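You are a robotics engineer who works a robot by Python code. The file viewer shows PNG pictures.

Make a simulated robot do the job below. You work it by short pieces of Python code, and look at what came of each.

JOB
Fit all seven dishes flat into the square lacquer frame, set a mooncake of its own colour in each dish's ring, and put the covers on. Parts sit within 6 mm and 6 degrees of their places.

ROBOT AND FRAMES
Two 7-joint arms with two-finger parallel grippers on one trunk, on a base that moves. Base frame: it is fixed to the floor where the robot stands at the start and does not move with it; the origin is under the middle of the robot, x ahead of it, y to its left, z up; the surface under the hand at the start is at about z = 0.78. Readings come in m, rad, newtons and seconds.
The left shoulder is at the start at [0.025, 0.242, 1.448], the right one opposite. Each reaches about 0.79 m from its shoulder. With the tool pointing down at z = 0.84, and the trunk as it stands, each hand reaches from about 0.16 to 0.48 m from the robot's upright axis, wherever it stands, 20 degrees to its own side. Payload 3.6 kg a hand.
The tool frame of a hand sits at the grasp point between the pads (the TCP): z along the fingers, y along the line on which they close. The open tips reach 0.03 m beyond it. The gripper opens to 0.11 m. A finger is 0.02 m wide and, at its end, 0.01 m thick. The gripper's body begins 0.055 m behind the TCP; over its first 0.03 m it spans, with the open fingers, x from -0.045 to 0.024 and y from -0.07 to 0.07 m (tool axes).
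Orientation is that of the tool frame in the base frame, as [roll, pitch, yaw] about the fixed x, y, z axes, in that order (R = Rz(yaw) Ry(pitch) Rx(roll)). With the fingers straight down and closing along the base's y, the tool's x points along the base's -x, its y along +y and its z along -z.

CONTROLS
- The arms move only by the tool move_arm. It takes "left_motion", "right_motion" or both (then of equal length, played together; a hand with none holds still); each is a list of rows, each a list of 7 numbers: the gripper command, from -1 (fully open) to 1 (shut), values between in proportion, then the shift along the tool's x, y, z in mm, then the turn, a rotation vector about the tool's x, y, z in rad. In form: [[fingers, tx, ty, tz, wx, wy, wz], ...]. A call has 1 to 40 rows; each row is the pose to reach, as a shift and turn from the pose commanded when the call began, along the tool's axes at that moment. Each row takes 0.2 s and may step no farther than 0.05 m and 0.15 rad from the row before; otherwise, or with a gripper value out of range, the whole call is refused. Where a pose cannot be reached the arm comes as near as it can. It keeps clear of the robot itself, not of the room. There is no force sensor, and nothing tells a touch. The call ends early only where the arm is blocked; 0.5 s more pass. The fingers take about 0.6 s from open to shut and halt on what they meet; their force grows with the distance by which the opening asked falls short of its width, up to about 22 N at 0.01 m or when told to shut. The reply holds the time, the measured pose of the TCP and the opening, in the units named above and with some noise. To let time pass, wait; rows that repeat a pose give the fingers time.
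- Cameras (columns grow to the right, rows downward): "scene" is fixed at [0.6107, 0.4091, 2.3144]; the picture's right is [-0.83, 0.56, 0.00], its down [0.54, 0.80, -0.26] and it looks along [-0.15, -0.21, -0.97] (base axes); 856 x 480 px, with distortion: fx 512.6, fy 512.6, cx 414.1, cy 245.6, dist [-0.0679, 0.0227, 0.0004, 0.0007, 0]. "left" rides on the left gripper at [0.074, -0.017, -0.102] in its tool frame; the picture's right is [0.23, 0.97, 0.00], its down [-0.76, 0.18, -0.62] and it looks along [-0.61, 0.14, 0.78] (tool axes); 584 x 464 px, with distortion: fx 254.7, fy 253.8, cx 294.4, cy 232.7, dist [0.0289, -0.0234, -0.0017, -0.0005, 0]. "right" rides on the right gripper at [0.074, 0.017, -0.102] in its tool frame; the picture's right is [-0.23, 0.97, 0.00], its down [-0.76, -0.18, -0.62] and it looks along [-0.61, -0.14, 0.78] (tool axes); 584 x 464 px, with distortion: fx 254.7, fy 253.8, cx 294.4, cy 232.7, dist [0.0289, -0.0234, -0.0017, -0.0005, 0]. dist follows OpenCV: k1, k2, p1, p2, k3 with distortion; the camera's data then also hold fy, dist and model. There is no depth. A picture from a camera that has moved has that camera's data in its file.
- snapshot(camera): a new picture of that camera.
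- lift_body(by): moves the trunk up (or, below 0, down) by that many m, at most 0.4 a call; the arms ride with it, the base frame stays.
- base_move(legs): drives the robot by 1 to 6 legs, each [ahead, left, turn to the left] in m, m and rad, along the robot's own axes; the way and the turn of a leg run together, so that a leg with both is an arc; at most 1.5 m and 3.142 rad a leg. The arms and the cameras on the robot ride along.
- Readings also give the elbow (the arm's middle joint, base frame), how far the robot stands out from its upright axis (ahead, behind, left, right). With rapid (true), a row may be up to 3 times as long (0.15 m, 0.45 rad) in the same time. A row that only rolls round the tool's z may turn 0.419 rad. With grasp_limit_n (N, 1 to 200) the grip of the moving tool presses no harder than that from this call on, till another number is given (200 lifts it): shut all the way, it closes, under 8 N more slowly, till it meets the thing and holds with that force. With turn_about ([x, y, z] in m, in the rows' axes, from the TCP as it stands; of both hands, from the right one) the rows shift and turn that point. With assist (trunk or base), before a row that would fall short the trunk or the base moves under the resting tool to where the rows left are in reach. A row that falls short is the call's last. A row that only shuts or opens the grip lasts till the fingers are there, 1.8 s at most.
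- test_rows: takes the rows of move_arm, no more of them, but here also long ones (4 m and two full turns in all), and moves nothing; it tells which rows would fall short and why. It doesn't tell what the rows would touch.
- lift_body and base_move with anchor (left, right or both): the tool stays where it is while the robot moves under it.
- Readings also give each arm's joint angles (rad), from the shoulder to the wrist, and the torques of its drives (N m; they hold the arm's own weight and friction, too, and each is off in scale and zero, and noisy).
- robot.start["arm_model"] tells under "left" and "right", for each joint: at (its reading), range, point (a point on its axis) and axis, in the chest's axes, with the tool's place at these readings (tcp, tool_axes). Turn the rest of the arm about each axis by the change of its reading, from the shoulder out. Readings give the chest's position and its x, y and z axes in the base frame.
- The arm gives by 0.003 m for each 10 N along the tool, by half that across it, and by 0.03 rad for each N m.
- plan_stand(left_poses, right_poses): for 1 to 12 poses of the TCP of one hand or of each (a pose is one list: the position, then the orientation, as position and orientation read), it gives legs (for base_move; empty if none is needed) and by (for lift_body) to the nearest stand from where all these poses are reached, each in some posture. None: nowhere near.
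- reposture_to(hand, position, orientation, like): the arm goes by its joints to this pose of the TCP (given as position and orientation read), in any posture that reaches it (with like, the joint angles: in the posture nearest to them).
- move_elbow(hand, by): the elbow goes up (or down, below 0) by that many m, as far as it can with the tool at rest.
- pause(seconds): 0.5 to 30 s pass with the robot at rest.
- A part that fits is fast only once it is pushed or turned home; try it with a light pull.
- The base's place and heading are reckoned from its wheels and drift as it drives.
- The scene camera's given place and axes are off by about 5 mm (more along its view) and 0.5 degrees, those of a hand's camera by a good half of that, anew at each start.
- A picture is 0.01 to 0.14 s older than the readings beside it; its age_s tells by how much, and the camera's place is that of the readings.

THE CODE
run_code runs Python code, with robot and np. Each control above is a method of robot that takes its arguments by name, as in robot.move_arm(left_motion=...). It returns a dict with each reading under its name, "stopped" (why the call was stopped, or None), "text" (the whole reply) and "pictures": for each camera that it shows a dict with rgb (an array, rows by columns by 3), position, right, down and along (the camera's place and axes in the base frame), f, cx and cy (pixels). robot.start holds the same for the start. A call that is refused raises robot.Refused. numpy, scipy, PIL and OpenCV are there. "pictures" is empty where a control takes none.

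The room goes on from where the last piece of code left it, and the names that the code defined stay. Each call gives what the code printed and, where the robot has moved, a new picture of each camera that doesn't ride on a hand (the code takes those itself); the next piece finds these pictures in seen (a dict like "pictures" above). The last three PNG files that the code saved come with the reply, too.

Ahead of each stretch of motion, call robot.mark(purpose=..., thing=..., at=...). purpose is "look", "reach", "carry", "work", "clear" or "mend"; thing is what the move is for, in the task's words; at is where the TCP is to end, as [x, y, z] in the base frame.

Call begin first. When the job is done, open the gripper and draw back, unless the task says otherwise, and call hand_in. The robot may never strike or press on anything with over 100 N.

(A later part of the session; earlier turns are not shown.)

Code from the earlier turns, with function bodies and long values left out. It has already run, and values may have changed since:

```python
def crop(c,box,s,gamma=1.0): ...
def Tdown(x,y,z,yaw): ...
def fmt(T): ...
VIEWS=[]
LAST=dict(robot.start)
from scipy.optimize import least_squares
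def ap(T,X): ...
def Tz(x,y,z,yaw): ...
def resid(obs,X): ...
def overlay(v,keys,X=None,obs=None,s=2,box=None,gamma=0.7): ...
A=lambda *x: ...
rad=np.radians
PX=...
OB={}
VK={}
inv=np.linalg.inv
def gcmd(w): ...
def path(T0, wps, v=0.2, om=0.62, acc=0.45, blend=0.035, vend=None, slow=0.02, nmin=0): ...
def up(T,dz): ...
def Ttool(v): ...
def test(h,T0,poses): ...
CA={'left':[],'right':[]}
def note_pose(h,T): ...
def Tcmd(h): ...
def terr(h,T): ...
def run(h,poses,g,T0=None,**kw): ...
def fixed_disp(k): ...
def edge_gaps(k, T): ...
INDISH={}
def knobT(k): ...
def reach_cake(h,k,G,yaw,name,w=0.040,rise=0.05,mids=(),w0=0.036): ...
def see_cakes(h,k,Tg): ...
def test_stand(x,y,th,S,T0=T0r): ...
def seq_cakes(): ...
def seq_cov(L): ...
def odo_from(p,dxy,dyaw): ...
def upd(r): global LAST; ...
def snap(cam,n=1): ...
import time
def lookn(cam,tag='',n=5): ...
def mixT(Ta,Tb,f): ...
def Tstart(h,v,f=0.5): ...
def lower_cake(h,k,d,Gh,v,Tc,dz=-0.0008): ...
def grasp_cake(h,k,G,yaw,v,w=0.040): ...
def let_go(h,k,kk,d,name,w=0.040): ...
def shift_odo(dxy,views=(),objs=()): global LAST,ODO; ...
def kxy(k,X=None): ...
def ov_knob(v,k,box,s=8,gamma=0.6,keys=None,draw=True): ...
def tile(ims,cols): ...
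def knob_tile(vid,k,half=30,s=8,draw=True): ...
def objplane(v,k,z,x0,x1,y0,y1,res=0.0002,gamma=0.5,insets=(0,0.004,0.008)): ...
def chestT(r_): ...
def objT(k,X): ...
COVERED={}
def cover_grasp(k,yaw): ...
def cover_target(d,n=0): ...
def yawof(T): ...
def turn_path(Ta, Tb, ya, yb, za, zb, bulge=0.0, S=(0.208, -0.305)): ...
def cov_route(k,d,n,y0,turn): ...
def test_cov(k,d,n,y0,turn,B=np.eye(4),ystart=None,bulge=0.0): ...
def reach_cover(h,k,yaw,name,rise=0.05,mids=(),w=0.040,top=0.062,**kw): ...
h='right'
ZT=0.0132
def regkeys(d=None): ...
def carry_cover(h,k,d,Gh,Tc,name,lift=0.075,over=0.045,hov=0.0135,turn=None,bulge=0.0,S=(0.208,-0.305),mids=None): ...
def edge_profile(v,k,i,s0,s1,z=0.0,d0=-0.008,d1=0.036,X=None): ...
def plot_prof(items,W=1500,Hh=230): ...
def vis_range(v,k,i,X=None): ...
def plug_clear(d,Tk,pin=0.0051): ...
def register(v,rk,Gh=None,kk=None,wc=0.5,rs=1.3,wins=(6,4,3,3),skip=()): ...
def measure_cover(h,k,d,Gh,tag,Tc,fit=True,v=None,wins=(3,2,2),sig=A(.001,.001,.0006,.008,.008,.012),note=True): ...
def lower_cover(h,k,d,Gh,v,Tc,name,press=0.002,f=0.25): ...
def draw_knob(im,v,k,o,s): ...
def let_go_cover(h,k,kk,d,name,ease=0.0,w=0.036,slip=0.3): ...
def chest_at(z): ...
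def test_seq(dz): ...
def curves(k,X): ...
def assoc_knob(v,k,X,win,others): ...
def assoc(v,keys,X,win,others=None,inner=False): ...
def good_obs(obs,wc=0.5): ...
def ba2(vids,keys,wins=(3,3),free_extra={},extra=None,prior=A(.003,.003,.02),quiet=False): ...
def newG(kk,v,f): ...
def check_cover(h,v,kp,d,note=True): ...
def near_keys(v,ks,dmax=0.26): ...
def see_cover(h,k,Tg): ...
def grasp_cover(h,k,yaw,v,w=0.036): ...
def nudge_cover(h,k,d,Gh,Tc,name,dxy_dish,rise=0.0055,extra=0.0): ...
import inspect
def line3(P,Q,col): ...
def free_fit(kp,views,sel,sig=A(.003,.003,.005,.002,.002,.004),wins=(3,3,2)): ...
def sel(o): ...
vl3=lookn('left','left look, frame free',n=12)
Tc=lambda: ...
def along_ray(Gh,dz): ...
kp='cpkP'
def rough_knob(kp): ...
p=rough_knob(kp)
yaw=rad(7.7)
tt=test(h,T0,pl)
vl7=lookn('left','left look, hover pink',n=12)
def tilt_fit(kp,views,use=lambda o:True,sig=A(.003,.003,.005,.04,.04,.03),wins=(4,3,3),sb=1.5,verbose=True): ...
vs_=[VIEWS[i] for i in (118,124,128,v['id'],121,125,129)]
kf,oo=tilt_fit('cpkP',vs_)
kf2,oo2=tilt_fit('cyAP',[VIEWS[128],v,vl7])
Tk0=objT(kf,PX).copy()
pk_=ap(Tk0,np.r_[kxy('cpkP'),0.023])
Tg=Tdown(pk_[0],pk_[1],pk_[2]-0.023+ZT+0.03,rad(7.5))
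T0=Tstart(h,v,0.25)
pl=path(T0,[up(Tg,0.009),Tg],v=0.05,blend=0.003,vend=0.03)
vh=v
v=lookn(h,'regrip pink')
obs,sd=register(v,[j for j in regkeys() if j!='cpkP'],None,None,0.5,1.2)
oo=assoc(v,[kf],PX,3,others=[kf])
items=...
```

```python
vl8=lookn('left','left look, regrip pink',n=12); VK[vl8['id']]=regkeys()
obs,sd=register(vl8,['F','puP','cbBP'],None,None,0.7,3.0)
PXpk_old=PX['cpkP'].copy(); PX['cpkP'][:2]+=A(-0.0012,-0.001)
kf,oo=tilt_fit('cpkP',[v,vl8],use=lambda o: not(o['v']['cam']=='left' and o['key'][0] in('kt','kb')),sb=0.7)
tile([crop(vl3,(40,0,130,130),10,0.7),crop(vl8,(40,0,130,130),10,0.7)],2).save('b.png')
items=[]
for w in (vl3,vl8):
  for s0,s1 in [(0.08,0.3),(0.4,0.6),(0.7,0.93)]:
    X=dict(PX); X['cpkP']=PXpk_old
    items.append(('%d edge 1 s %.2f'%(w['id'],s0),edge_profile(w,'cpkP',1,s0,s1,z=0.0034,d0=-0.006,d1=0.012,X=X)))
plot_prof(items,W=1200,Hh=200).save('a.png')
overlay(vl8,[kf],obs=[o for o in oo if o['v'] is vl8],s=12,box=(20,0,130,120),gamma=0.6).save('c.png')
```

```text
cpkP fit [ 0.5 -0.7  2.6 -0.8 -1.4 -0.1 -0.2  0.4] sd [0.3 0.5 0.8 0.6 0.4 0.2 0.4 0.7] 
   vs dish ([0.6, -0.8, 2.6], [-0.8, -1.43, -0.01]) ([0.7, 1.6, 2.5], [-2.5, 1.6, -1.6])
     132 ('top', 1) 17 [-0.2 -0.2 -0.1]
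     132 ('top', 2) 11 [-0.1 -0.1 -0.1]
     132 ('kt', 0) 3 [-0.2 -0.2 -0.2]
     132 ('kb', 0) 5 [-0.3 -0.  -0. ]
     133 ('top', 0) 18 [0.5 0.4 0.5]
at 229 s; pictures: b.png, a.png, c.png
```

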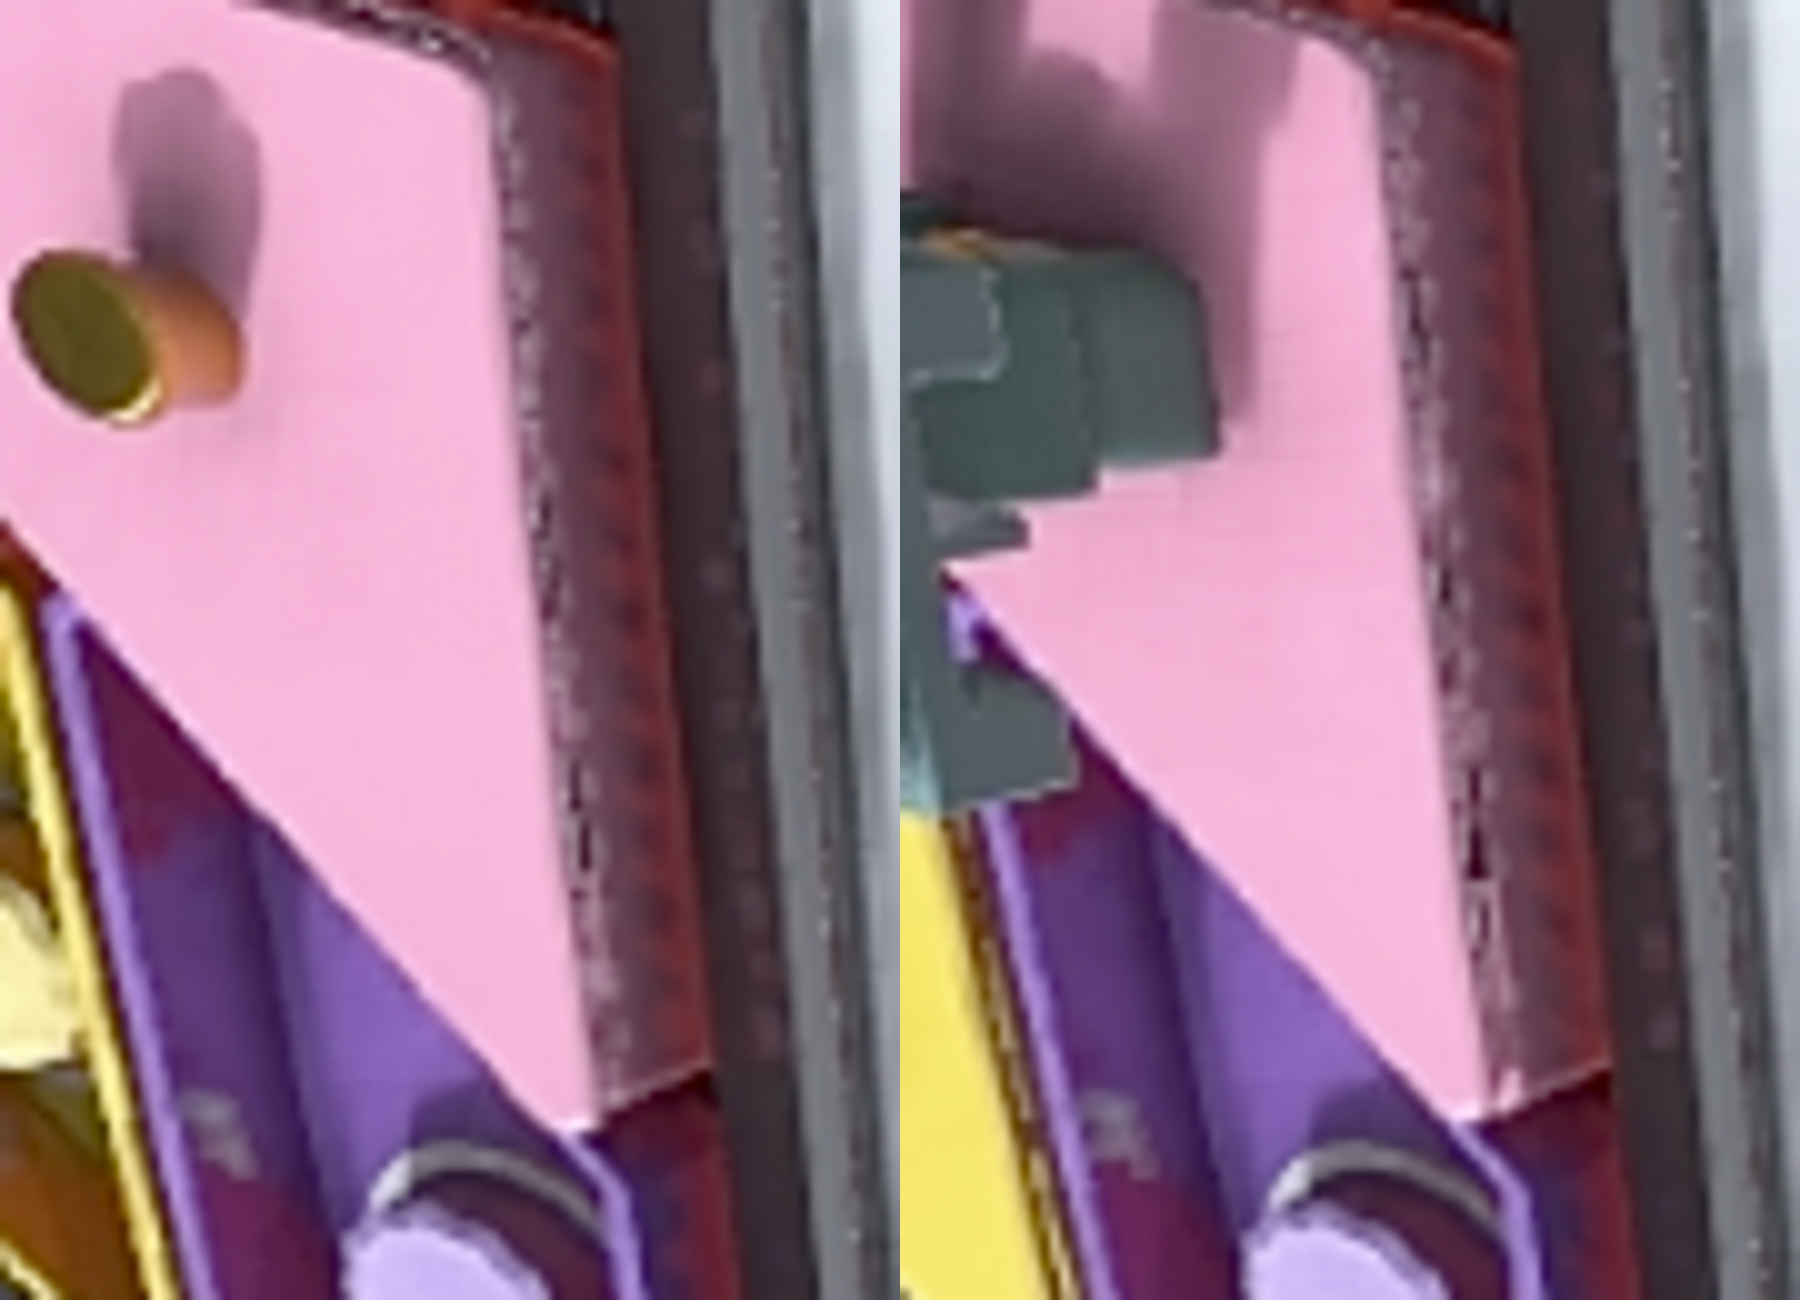

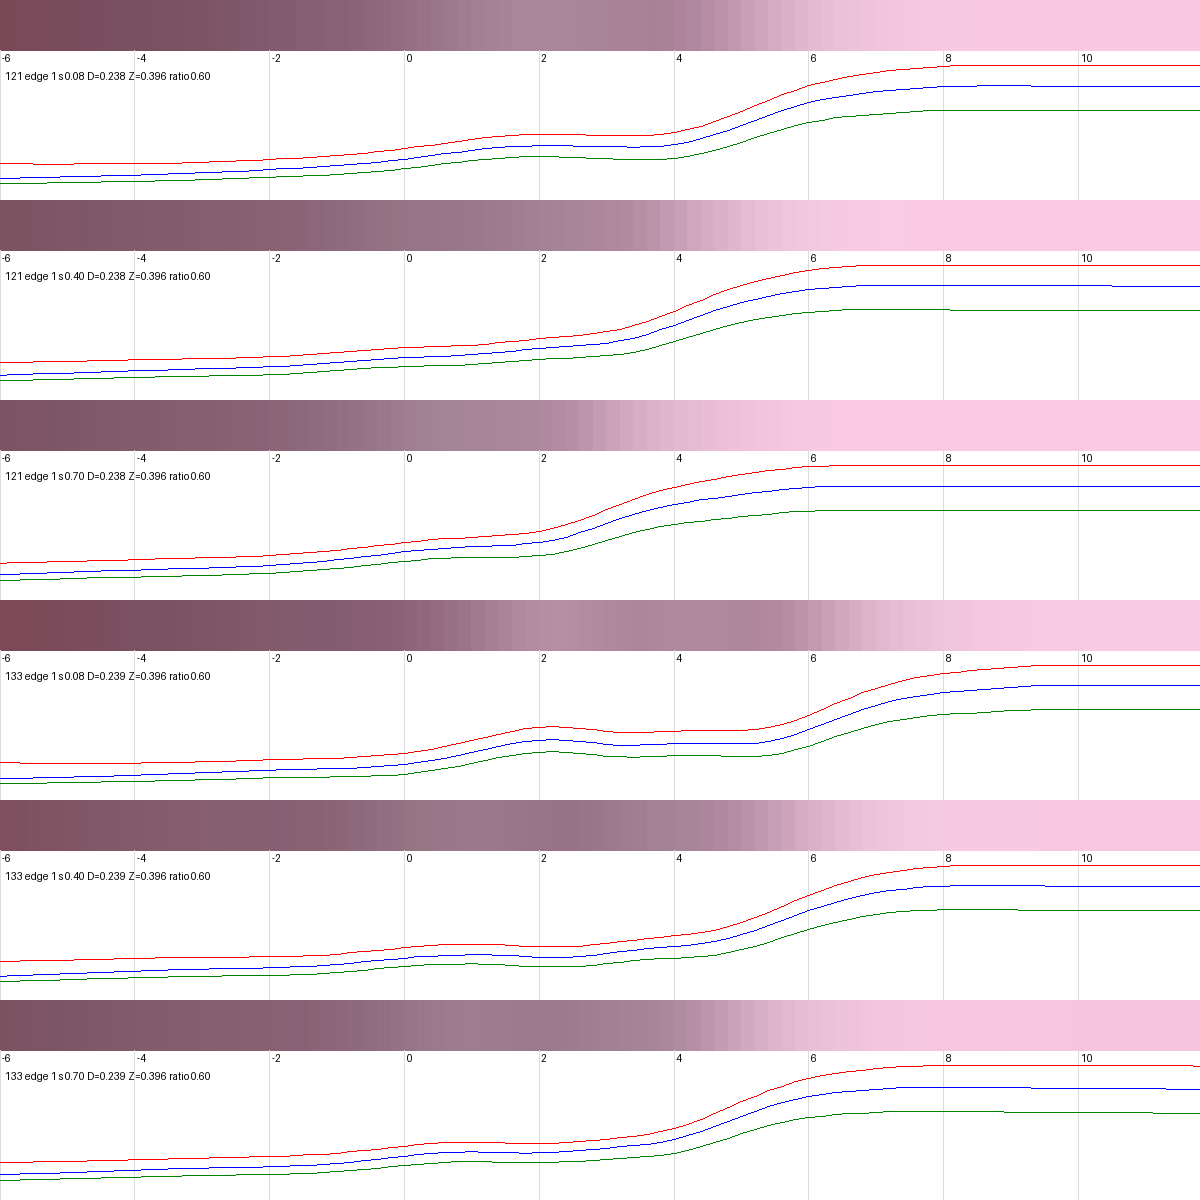

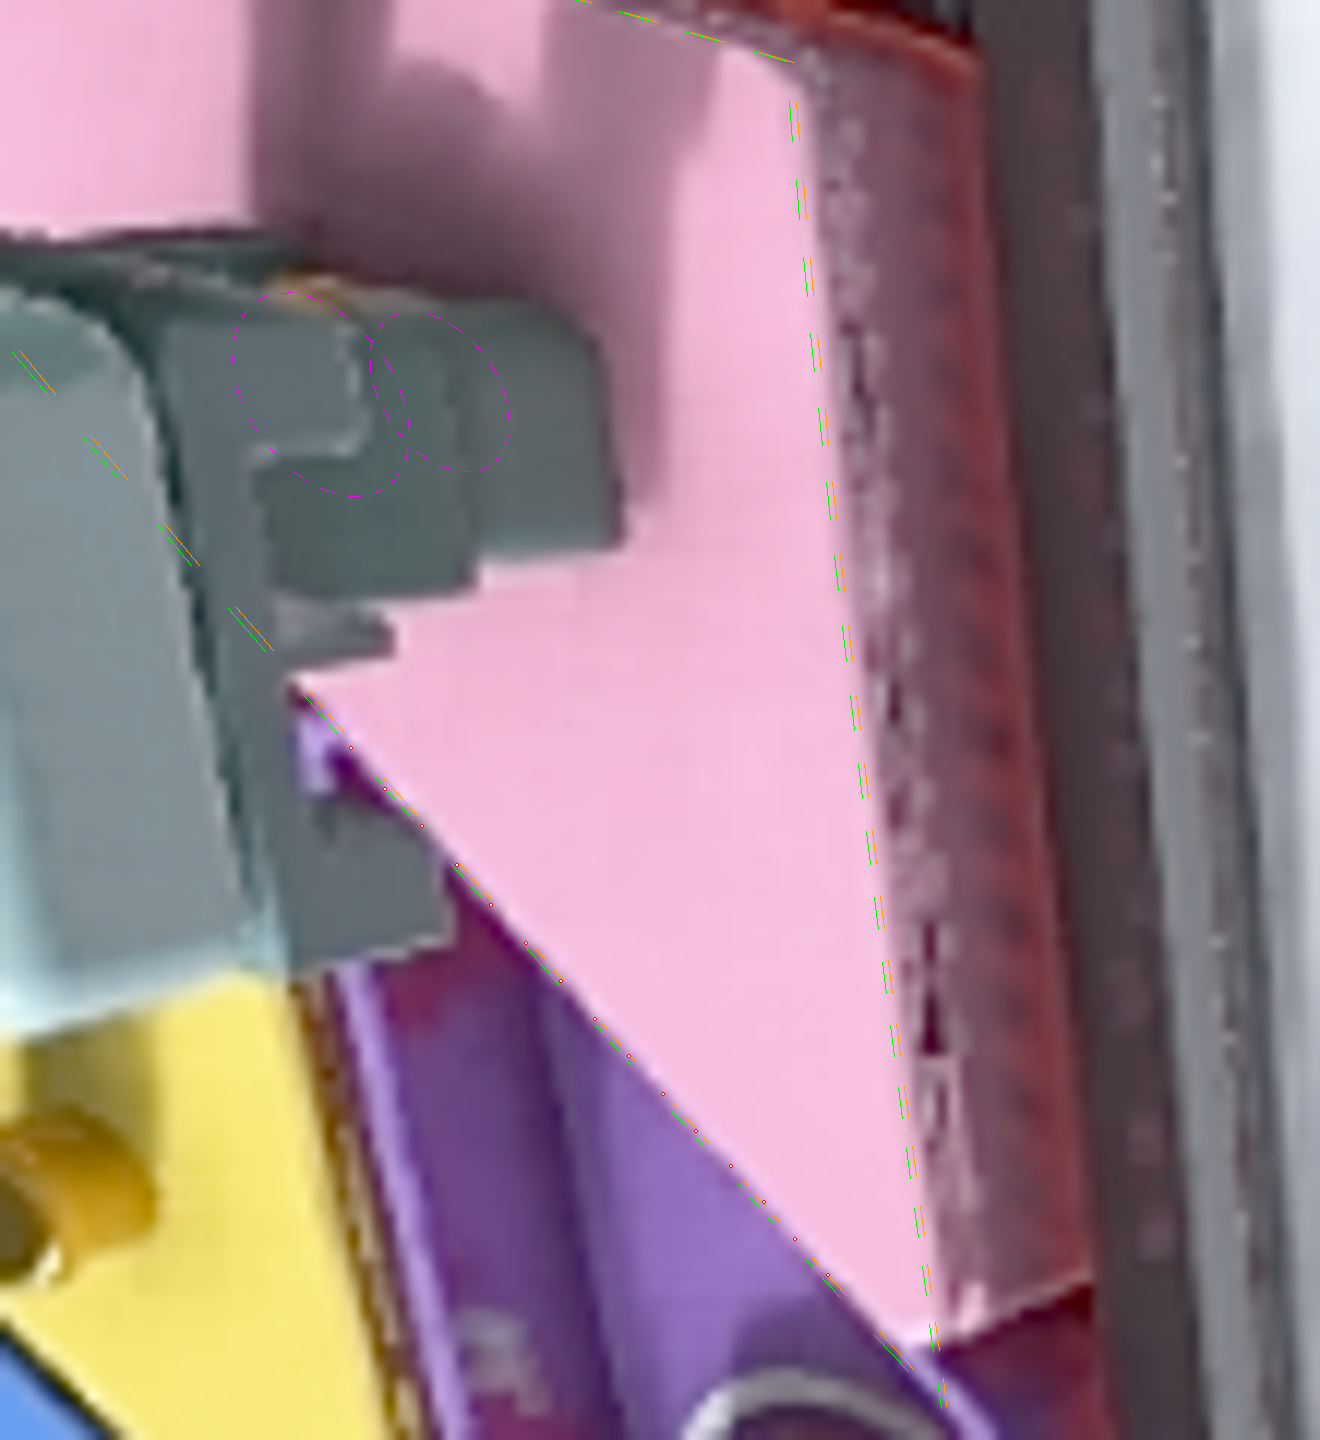

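```python
T0=Tcmd(h); sh=objT('pkP',PX)[:3,:3]@A(-0.0008,-0.0003,0)
def P_(f,dz): T=up(T0,dz); T[:3,3]+=f*sh; return T
robot.mark(purpose='mend',thing='pink cover',at=P_(1,-0.004)[:3,3].tolist())
q0=np.array(LAST[h+'_joint torques']); vg=v
r=run(h,[P_(1,-0.0005),P_(1,-0.0025),P_(1,-0.004)],1,T0); CA[h].pop(); print((np.array(r[h+'_joint torques'])-q0).round(2))
v=lookn(h,'pressed pink'); VK[v['id']]=VK[vh['id']]
obs,sd=register(v,[j for j in regkeys() if j!='cpkP'],None,None,0.5,1.2); print(fmt(Ttool(v)),terr(h,Ttool(v)))
vl9=lookn('left','left look, pressed pink',n=12); VK[vl9['id']]=regkeys()
obs,sd=register(vl9,['F','puP','cbBP'],None,None,0.7,3.0)
kf,oo=tilt_fit('cpkP',[v,vl9],use=lambda o: not(o['v']['cam']=='left' and o['key'][0] in('kt','kb')),sb=0.7)
X=dict(PX); X['cpkP']=PXpk_old
items=[('%d edge 1 s %.2f'%(vl9['id'],s0),edge_profile(vl9,'cpkP',1,s0,s1,z=0.0034,d0=-0.006,d1=0.012,X=X)) for s0,s1 in [(0.08,0.3),(0.4,0.6),(0.7,0.93)]]
items+=[('hyp s %.2f'%s0,edge_profile(v,'cpkP',0,s0,s1,z=0.0034,d0=-0.006,d1=0.012,X=X)) for s0,s1 in [(0.1,0.25),(0.55,0.7),(0.75,0.9)]]
plot_prof(items,W=1200,Hh=200).save('a.png')
tile([crop(vl8,(40,0,130,130),10,0.7),crop(vl9,(40,0,130,130),10,0.7)],2).save('b.png')
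tile([crop(vg,(140,20,460,260),3,0.8),crop(v,(140,20,460,260),3,0.8)],2).save('c.png')
```

```text
t 230.0 stopped None ([295.5, 34.7, 860.5], [179.91, -0.06, 7.51]) w 0.0169 q [1.28, 0.04, -1.97, 1.64, 1.56, -1.44, -0.72] elbow [0.415, -0.208, 1.161] chest [0.0463, -0.1089, 1.2863]
    ["right joints allow a turn about the tool's z of: [3.665, -2.269]"]
[-3.15 -0.58 -2.04  0.39  0.22 -0.04  0.02]
([295.8, 33.0, 860.4], [-179.9, -0.18, 7.47]) ('track err', [0.5, -0.6, 2.6, 2.3, -2.3, -3.5])
cpkP fit [-0.1 -0.5  0.5 -0.  -0.2  0.2 -0.2  0.5] sd [0.3 0.5 0.9 0.6 0.4 0.2 0.4 0.7] 
   vs dish ([-0.1, -0.6, 0.5], [-0.03, -0.16, 0.22]) ([0.6, 1.7, 1.7], [-3.1, -2.7, -2.9])
     134 ('top', 1) 17 [-0.2 -0.2 -0.2]
     134 ('top', 2) 11 [-0.1 -0.2 -0.3]
     134 ('kt', 0) 3 [-0.2 -0.2 -0.2]
     134 ('kb', 0) 5 [-0.3 -0.  -0. ]
     135 ('top', 0) 18 [0.4 0.5 0.5]
at 230 s; pictures: scene, a.png, b.png, c.png
```

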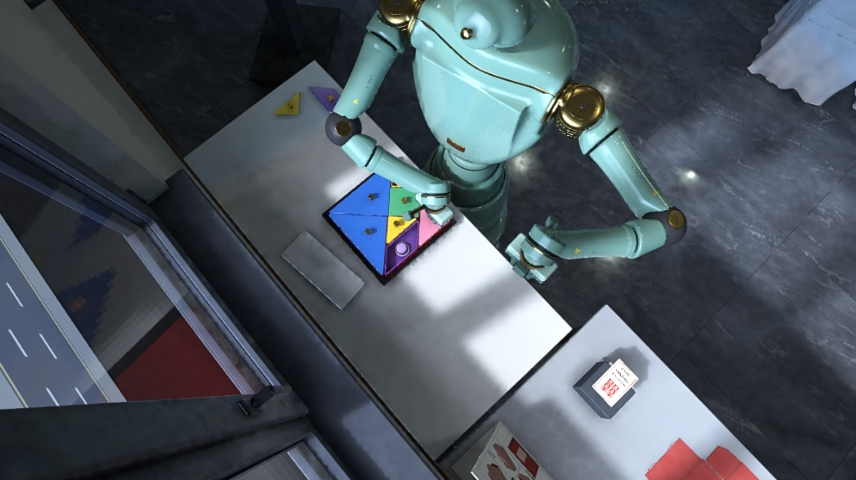

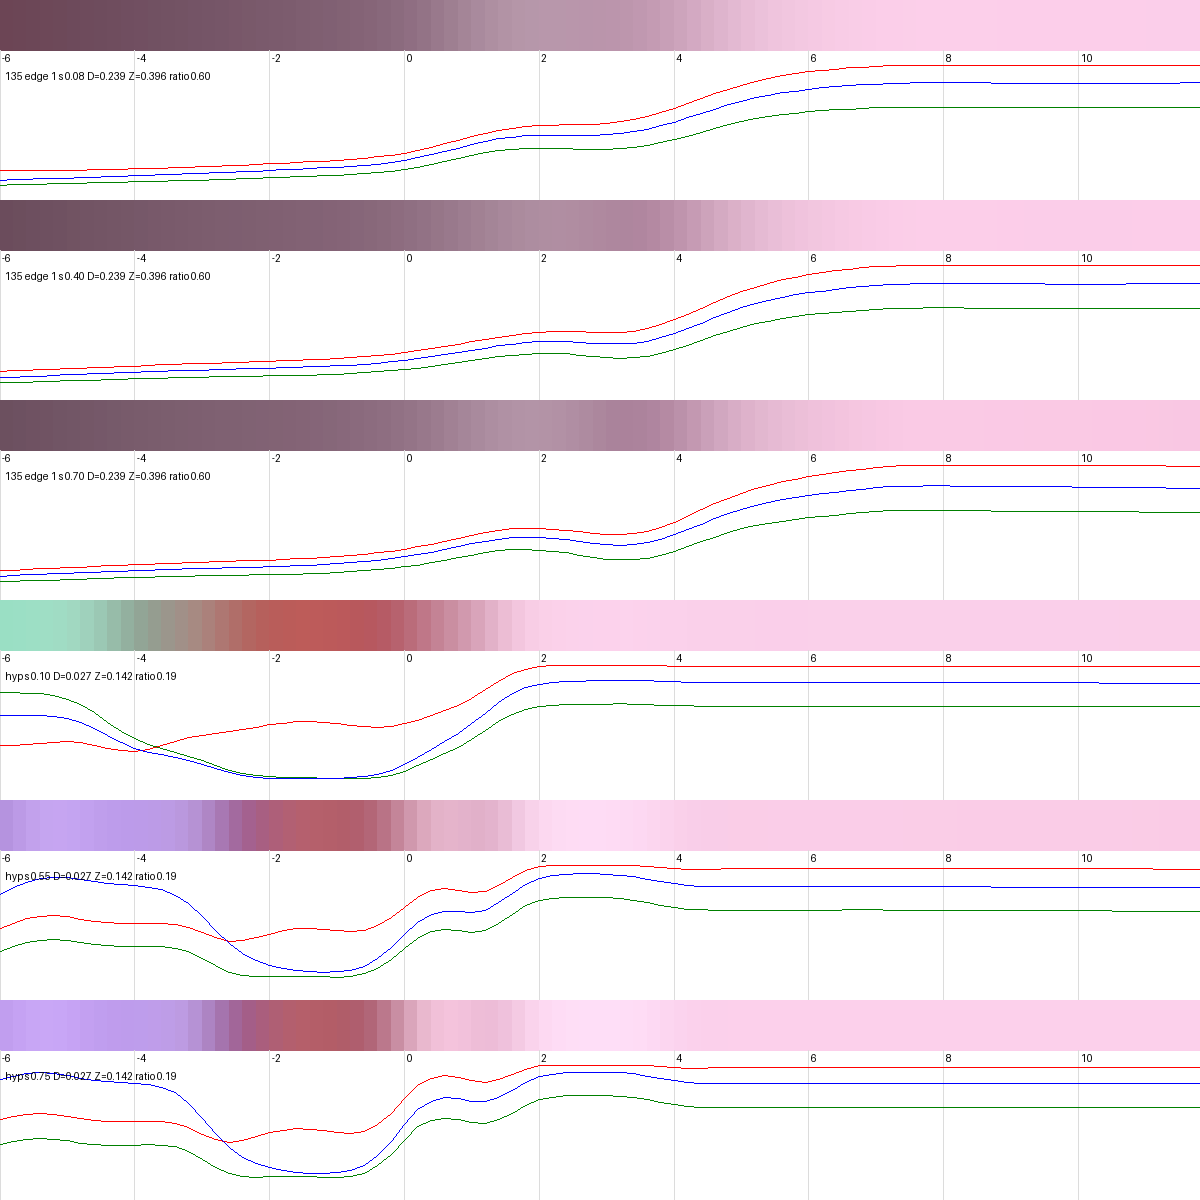

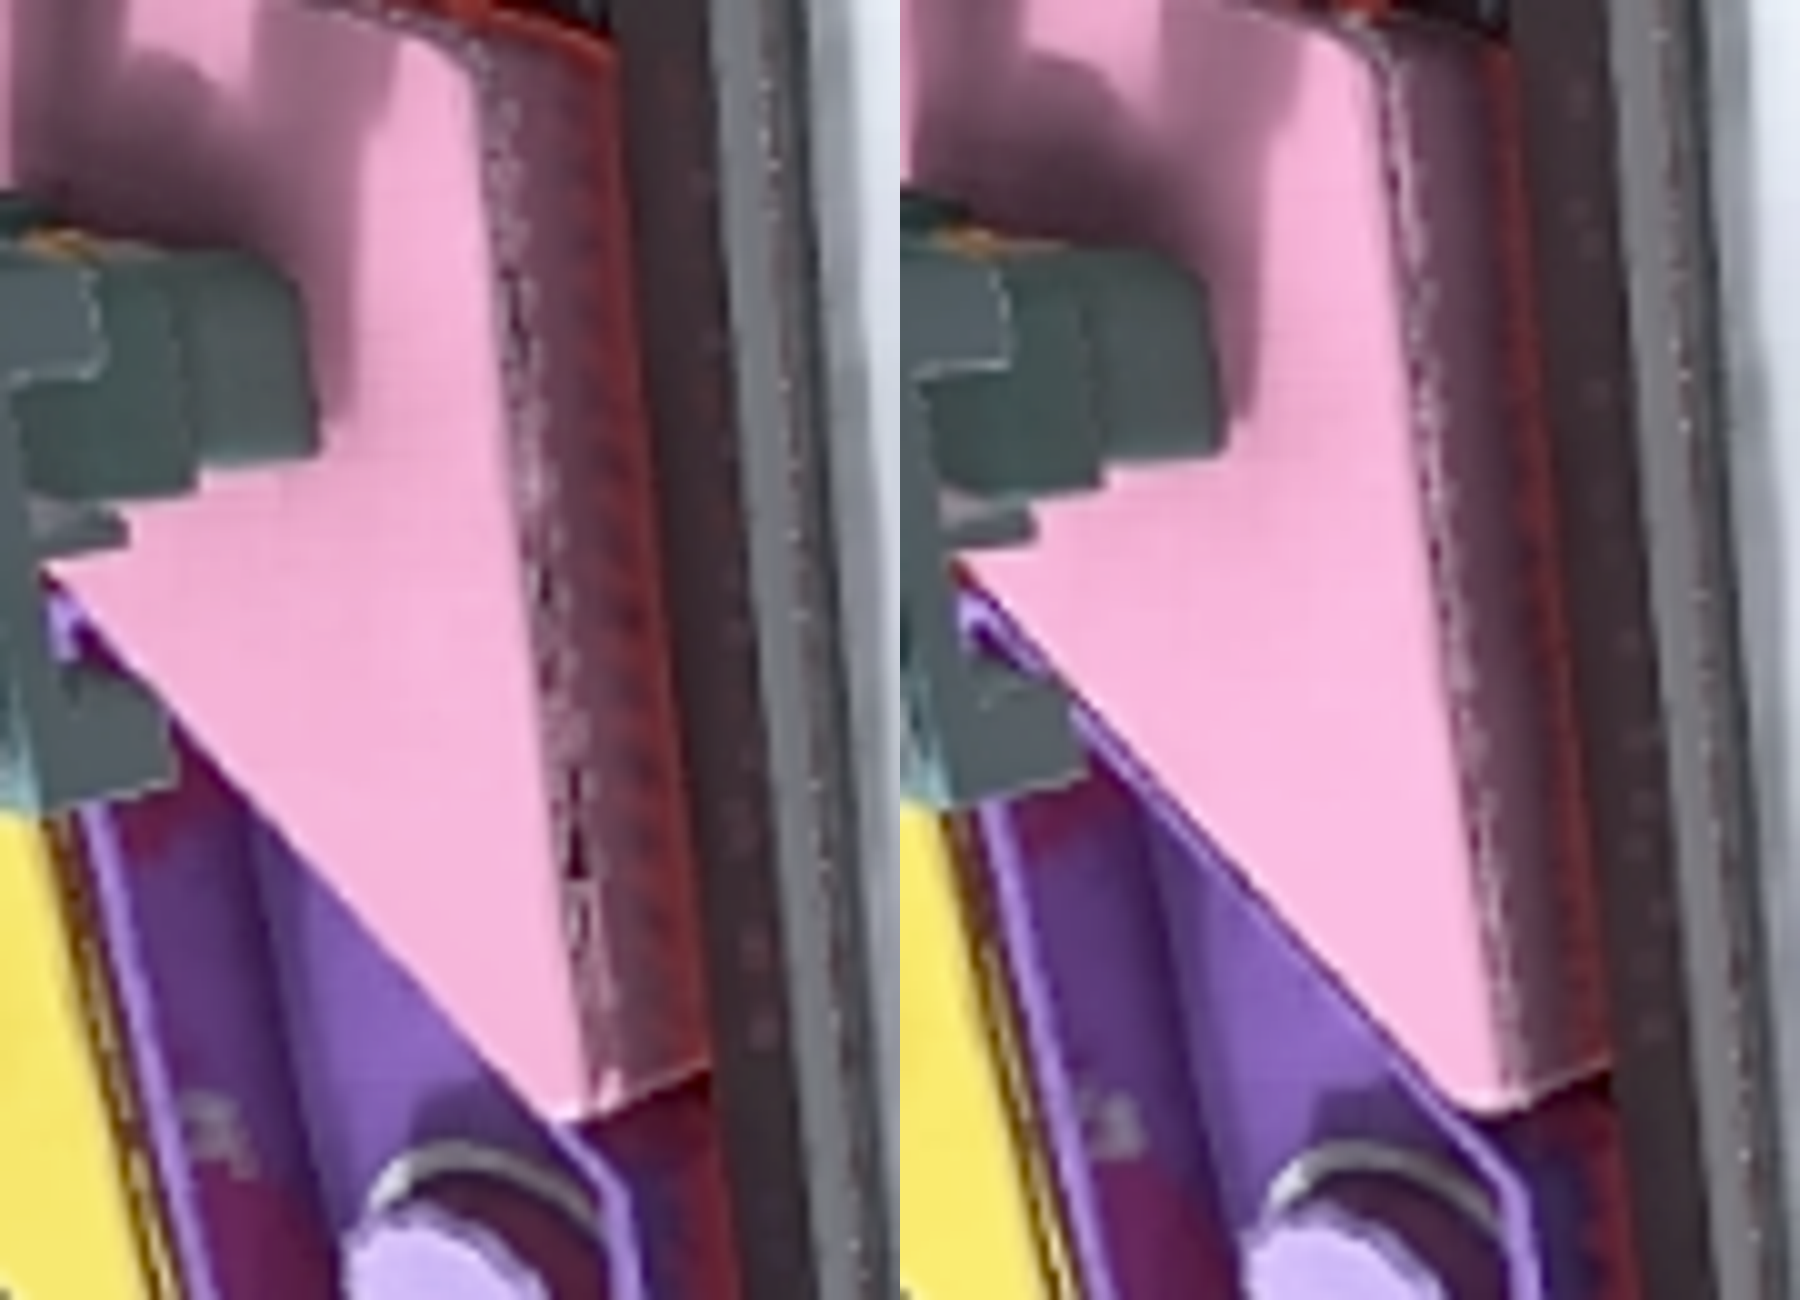

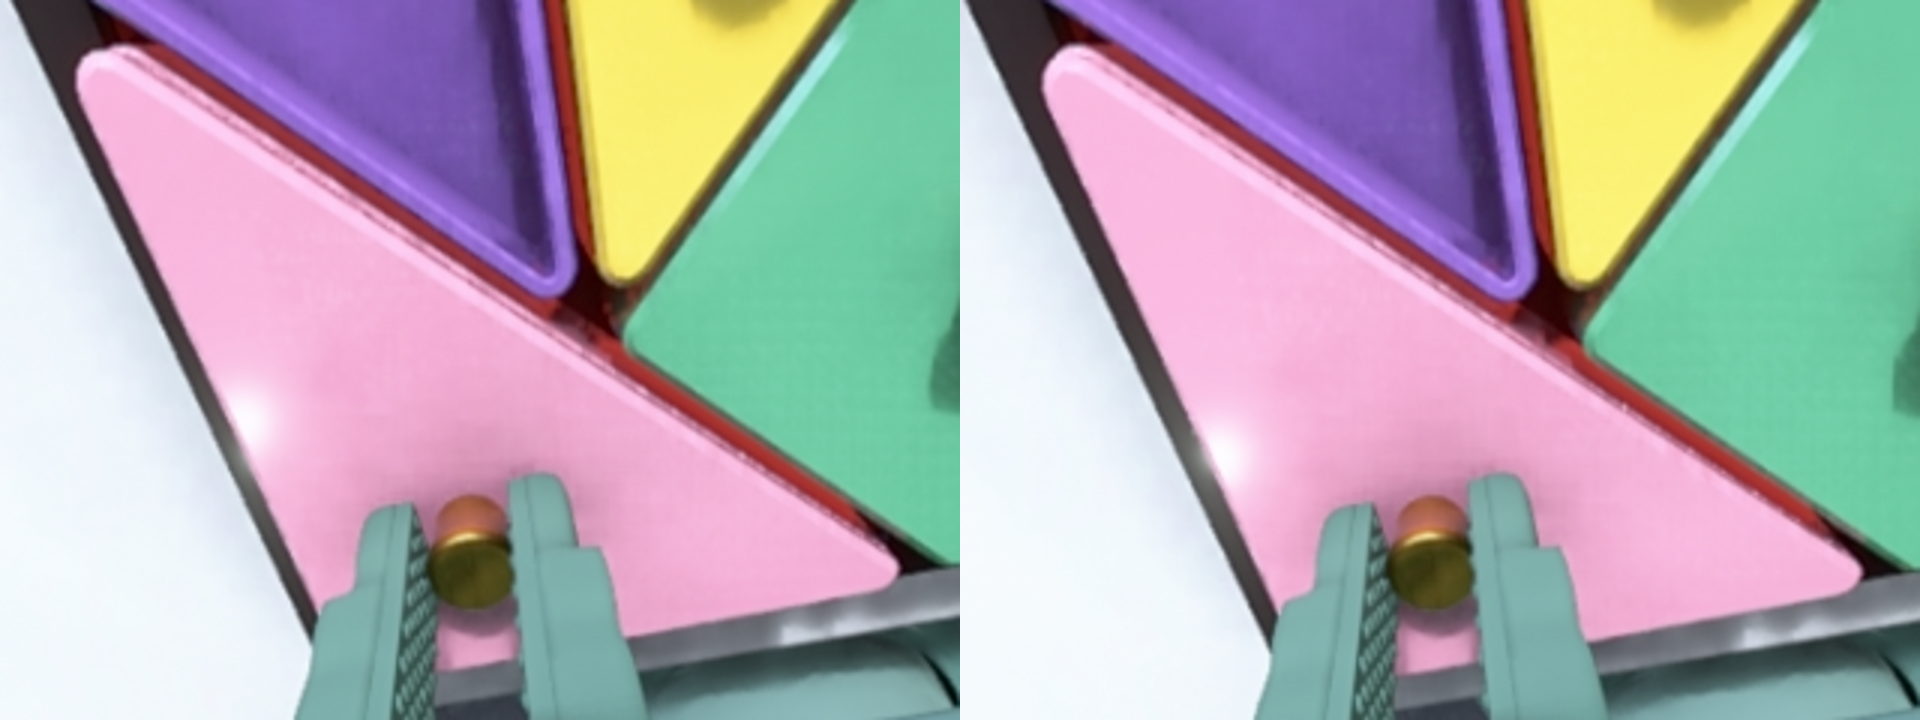

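```python
Tk=objT(kf,PX); PX['cpkP']=A(Tk[0,3],Tk[1,3],yawof(Tk))
T0=Tcmd(h); robot.mark(purpose='clear',thing='pink cover',at=up(T0,0.04)[:3,3].tolist()); vd=v
r=run(h,[up(T0,0.002)]*2,gcmd(0.036),T0)
v=lookn(h,'released pink again'); check_cover(h,v,'cpkP','pk')
vl10=lookn('left','left look, released pink',n=12); VK[vl10['id']]=regkeys()
obs,sd=register(vl10,['F','puP','cbBP'],None,None,0.7,3.0)
kf,oo=tilt_fit('cpkP',[v,vl10],use=lambda o: not(o['v']['cam']=='left' and o['key'][0] in('kt','kb')),sb=0.7)
X=dict(PX); X['cpkP']=PXpk_old
items=[('%d edge 1 s %.2f'%(vl10['id'],s0),edge_profile(vl10,'cpkP',1,s0,s1,z=0.0034,d0=-0.006,d1=0.012,X=X)) for s0,s1 in [(0.08,0.3),(0.4,0.6),(0.7,0.93)]]
plot_prof(items,W=1200,Hh=200).save('a.png')
tile([crop(vd,(140,20,460,260),3,0.8),crop(v,(140,20,460,260),3,0.8)],2).save('c.png')
```

```text
t 230.6 stopped None ([294.1, 34.3, 860.7], [179.91, -0.06, 7.51]) w 0.0358 q [1.28, 0.04, -1.97, 1.65, 1.56, -1.44, -0.72] elbow [0.415, -0.208, 1.161] chest [0.0462, -0.1091, 1.2862]
    ["right joints allow a turn about the tool's z of: [3.665, -2.269]"]
view 136 ([295.1, 32.3, 860.9], [-179.97, -0.21, 7.46]) as set ([0.6, 1.7, 1.7], [-3.4, -3.4, -3.4]) edge resid [(('top', 1), -0.69), (('top', 2), -0.42), (('kt', 0), -0.5), (('kb', 0), 0.25)] ('track err', [-0.1, -1.3, 1.1, 1.0, -3.0, -3.6])
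cpkP fit [-0.1 -0.3  0.6 -0.3 -0.5 -0.1 -0.4  0.9] sd [0.3 0.4 0.9 0.5 0.3 0.2 0.4 0.7] 
   vs dish ([-0.2, -0.8, 0.6], [-0.31, -0.5, 0.17]) ([0.4, 2.0, 1.9], [-3.4, -1.9, -3.1])
     136 ('top', 1) 17 [-0.4 -0.5 -0.6]
     136 ('top', 2) 14 [-0.2 -0.4 -0.5]
     136 ('kt', 0) 13 [ 0.3 -0.  -0.1]
     136 ('kb', 0) 7 [-0.  -0.  -0.2]
     137 ('top', 0) 19 [0.6 0.9 1. ]
at 231 s; pictures: scene, rel.png, a.png, c.png
```

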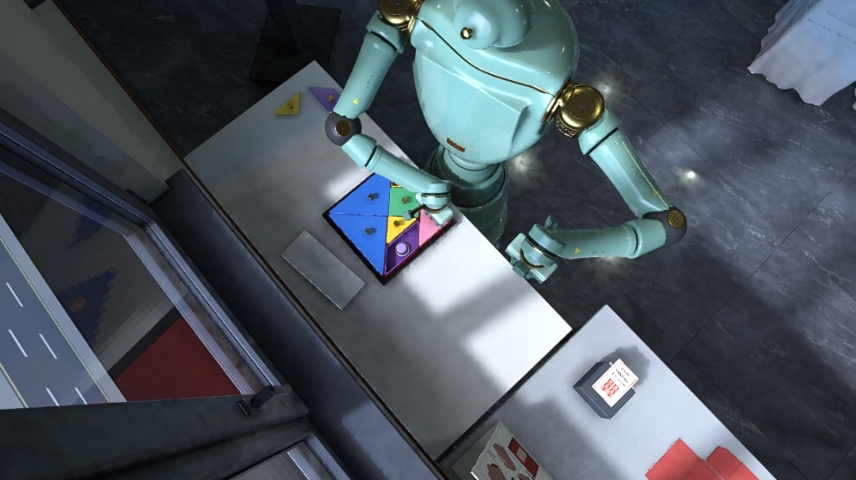

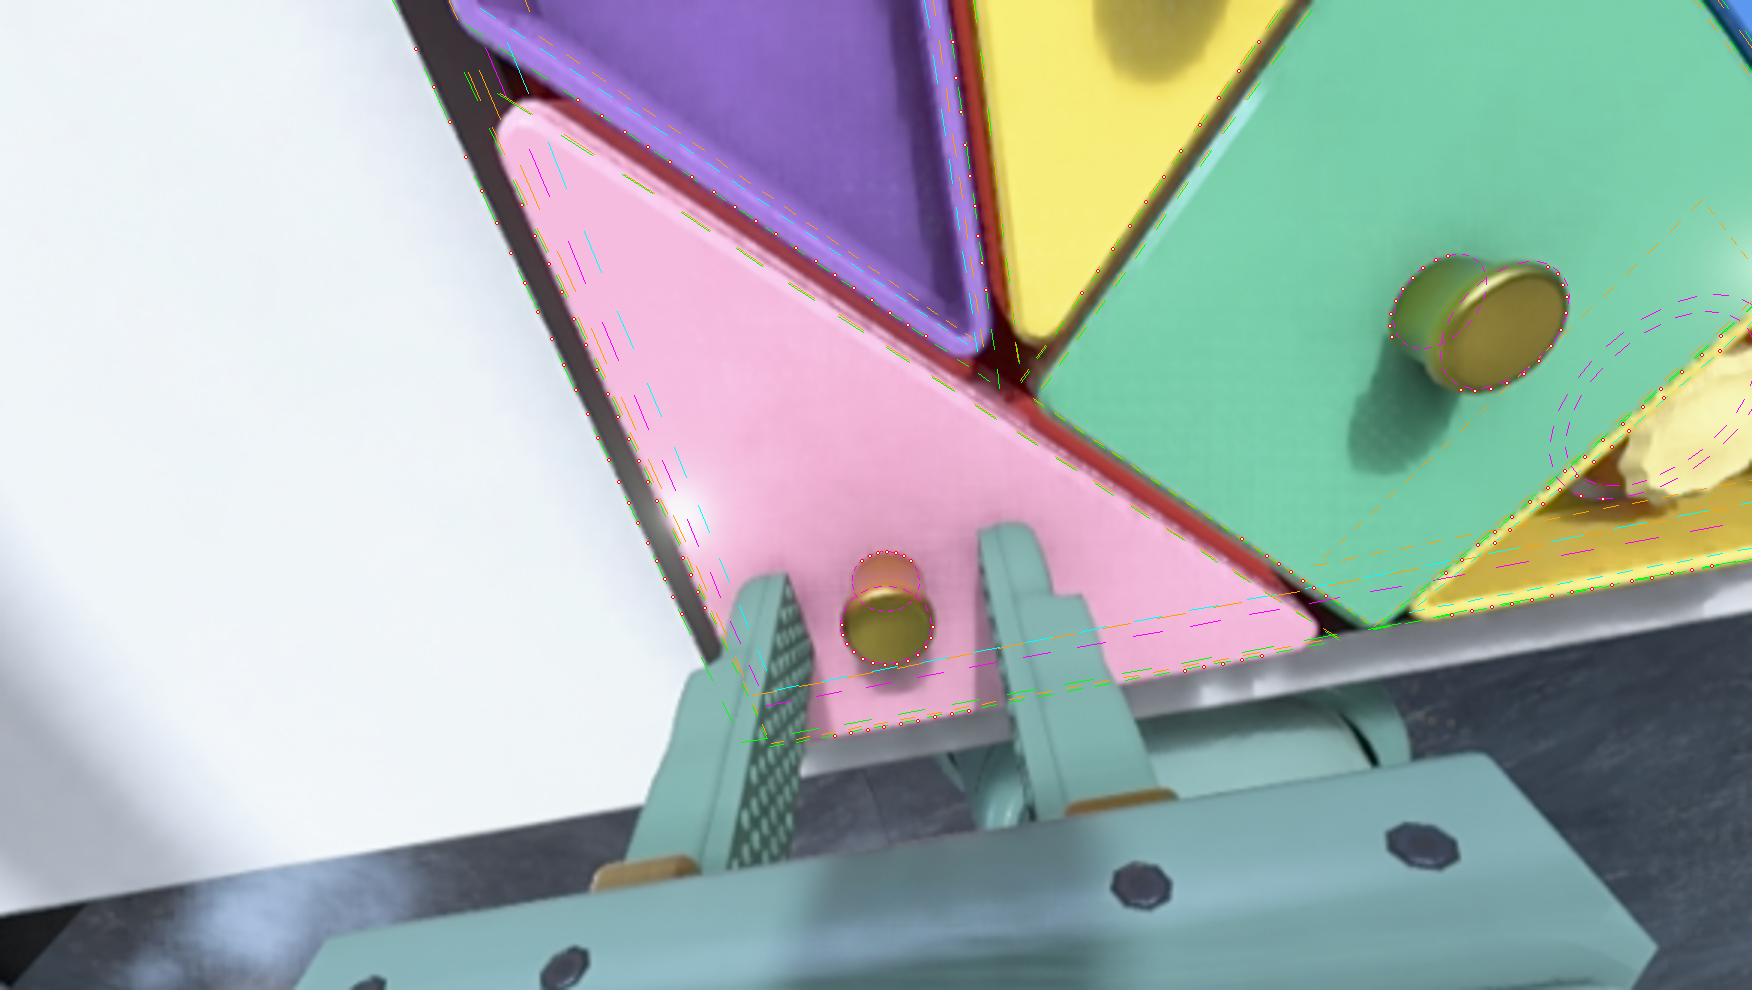

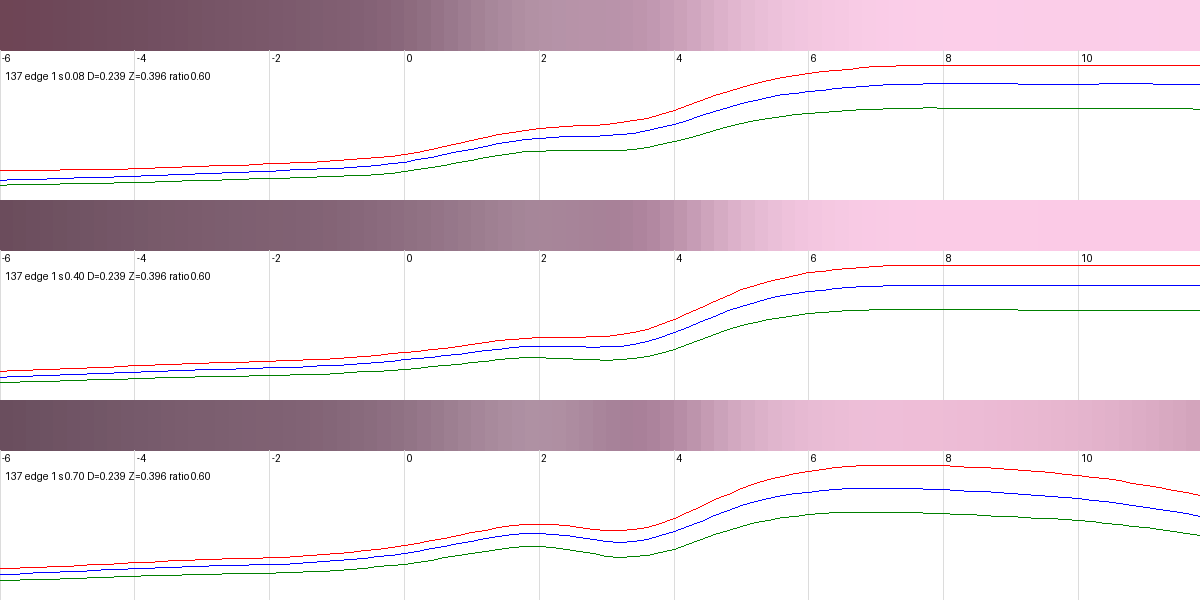

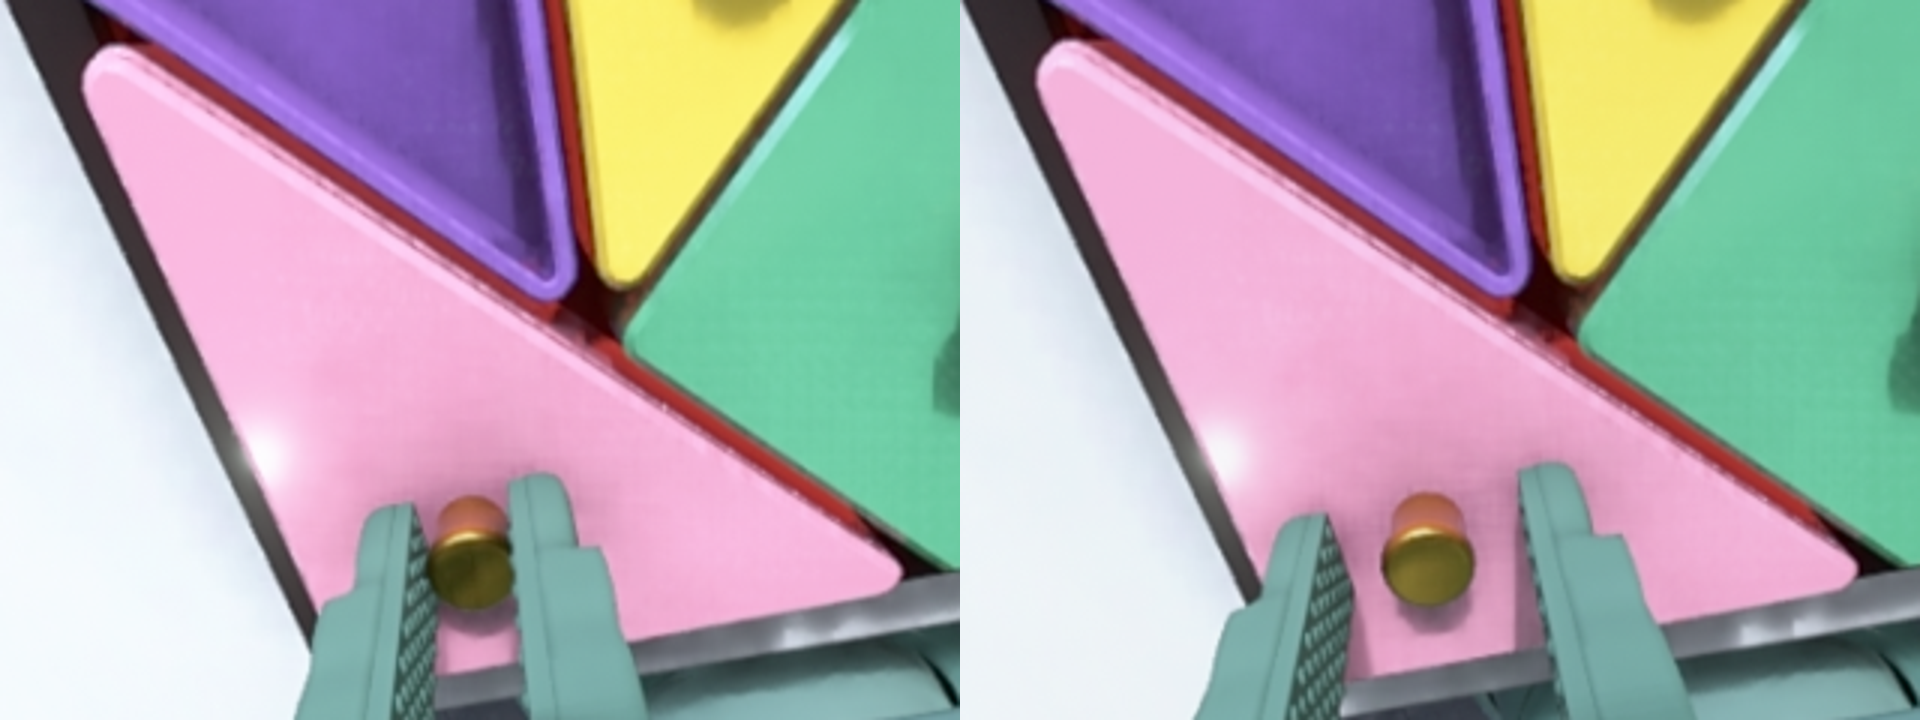

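```python
for kp,ids in (('cgrP',(99,104,110,118,124,130,136,121)),('cbBP',(104,105,110,118,124,128,121,131)),('cbAP',(110,118,124,128,130,136))):
    t0=time.time(); kf,oo=tilt_fit(kp,[VIEWS[i] for i in ids if kp in VK[i]],wins=(3,2)); print(time.time()-t0)
```

```text
cgrP fit [-0.2 -0.3 -0.5 -0.2 -0.2  0.3 -0.4  0. ] sd [0.  0.  0.1 0.1 0.1 0.1 0.1 1.5] 
   vs dish ([0.4, 1.1, -0.5], [-0.2, -0.18, 0.39]) ([2.4, 0.8, 0.1, 1.6], [-3.9, -3.6, -3.9, -4.2])
     99 ('top', 2) 5 [-0.6 -0.6 -0.4]
     99 ('top', 3) 4 [-0.7 -0.7 -0.7]
     99 ('kt', 0) 14 [-0.1 -0.3 -0.2]
     99 ('kb', 0) 8 [-0.5  0.1  0.1]
     104 ('top', 2) 18 [-0.4 -0.5 -1. ]
     104 ('top', 3) 3 [-0.6 -0.6 -0.6]
     104 ('kb', 0) 9 [0.1 0.1 0.1]
     110 ('top', 2) 18 [-0.6 -0.7 -0.9]
     118 ('top', 0) 15 [-0.8 -1.  -1.1]
     118 ('top', 1) 15 [ 0.4  0.1 -0.1]
     118 ('kt', 0) 13 [-0.1 -0.1  0.7]
     118 ('kb', 0) 9 [-1.2 -0.6 -0.2]
     124 ('top', 0) 4 [-0.2 -0.3 -0.2]
     124 ('top', 3) 2 [-0.1 -0.1 -0.1]
     130 ('top', 0) 18 [-0.3 -0.4 -0.4]
     130 ('top', 1) 9 [-0.5 -0.9 -1.1]
     130 ('top', 3) 13 [ 0.6  0.3 -0. ]
     130 ('kt', 0) 13 [-0.1 -0.5 -0.1]
     130 ('kb', 0) 7 [ 0.  -0.2 -0.2]
     136 ('top', 0) 16 [-0.2 -0.4 -0.6]
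     136 ('top', 3) 12 [ 0.6  0.2 -0.1]
     136 ('kt', 0) 13 [-0.1 -0.5 -0.1]
     136 ('kb', 0) 8 [ 0.  -0.2 -0.5]
0.9740545749664307
cbBP fit [-0.2  0.3 -0.3 -0.6  0.2 -0.1 -0.3 -0. ] sd [0.1 0.  0.1 0.1 0.1 0.1 0.1 0.2] 
   vs dish ([-0.5, -0.0, -0.3], [-0.6, 0.15, 0.17]) ([1.1, 1.5, 1.0], [-2.9, -3.6, -4.5])
     104 ('top', 0) 23 [-0.9 -0.8 -0.8]
     104 ('top', 1) 9 [-0.3 -0.7 -1.1]
     104 ('kt', 0) 13 [-0.5 -0.4 -0.6]
     104 ('kb', 0) 7 [-0.4  0.1  0.3]
     105 ('top', 0) 51 [-0.5 -0.5 -0.5]
     105 ('top', 1) 36 [ 0.4  0.1 -0. ]
     105 ('kt', 0) 14 [0.  0.  0.2]
     110 ('top', 1) 18 [-1.  -1.  -0.8]
     110 ('kt', 0) 13 [0.  0.  0.3]
     110 ('kb', 0) 8 [-0.9 -0.7 -0.3]
     118 ('top', 0) 17 [0.1 0.1 0. ]
     118 ('kt', 0) 13 [ 0.7 -0.3 -0.3]
     118 ('kb', 0) 11 [-0.5 -0.2  0.1]
     124 ('top', 1) 28 [0.2 0.3 0.3]
     124 ('top', 2) 16 [-0.4 -0.2 -0.1]
     124 ('kt', 0) 6 [-0.5 -0.2 -0.1]
     128 ('top', 1) 28 [0.1 0.  0.1]
     128 ('top', 2) 14 [-0.2 -0.1  0. ]
     128 ('kt', 0) 4 [-0.2 -0.2 -0.2]
     121 ('top', 0) 33 [ 0.1  0.  -0.1]
     121 ('kt', 0) 4 [ 0.2  0.1 -0.1]
     121 ('kb', 0) 10 [-0.2 -0.2  0. ]
     131 ('top', 0) 33 [ 0.  -0.  -0.2]
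     131 ('kt', 0) 4 [-0.1 -0.1 -0.1]
     131 ('kb', 0) 10 [-0.2 -0.1  0. ]
1.042036533355713
cbAP fit [-0.2 -0.1 -0.1 -0.6 -0.7  0.2 -0.4  0. ] sd [0.1 0.1 0.1 0.2 0.1 0.1 0.1 1.5] 
   vs dish ([0.4, -0.1, -0.1], [-0.57, -0.67, 0.22]) ([1.0, 0.9, 1.6], [-4.5, -1.6, -4.3])
     110 ('top', 0) 22 [-0.6 -0.5 -0.5]
     110 ('top', 1) 25 [-0.4 -0.6 -0.7]
     110 ('top', 2) 8 [-0.5 -0.5 -0.7]
     110 ('kt', 0) 13 [ 0.5 -0.2 -0.2]
     110 ('kb', 0) 7 [-0. -0. -0.]
     118 ('top', 1) 16 [-0.4 -0.5 -0.7]
     124 ('top', 0) 19 [-0.7 -0.3  0.1]
     124 ('top', 2) 29 [ 0.1 -0.  -0.2]
     124 ('kt', 0) 12 [-0.2 -0.2  0.1]
     124 ('kb', 0) 8 [-0.  -0.  -0.5]
     128 ('top', 0) 14 [-0.8 -0.5 -0.2]
     128 ('top', 2) 25 [-0.2 -0.2 -0.3]
     128 ('kt', 0) 12 [-0.2 -0.2  0.3]
     128 ('kb', 0) 10 [-0.  -0.1 -0.7]
0.5362060070037842
at 231 s; pictures: none, as the robot has not moved
```

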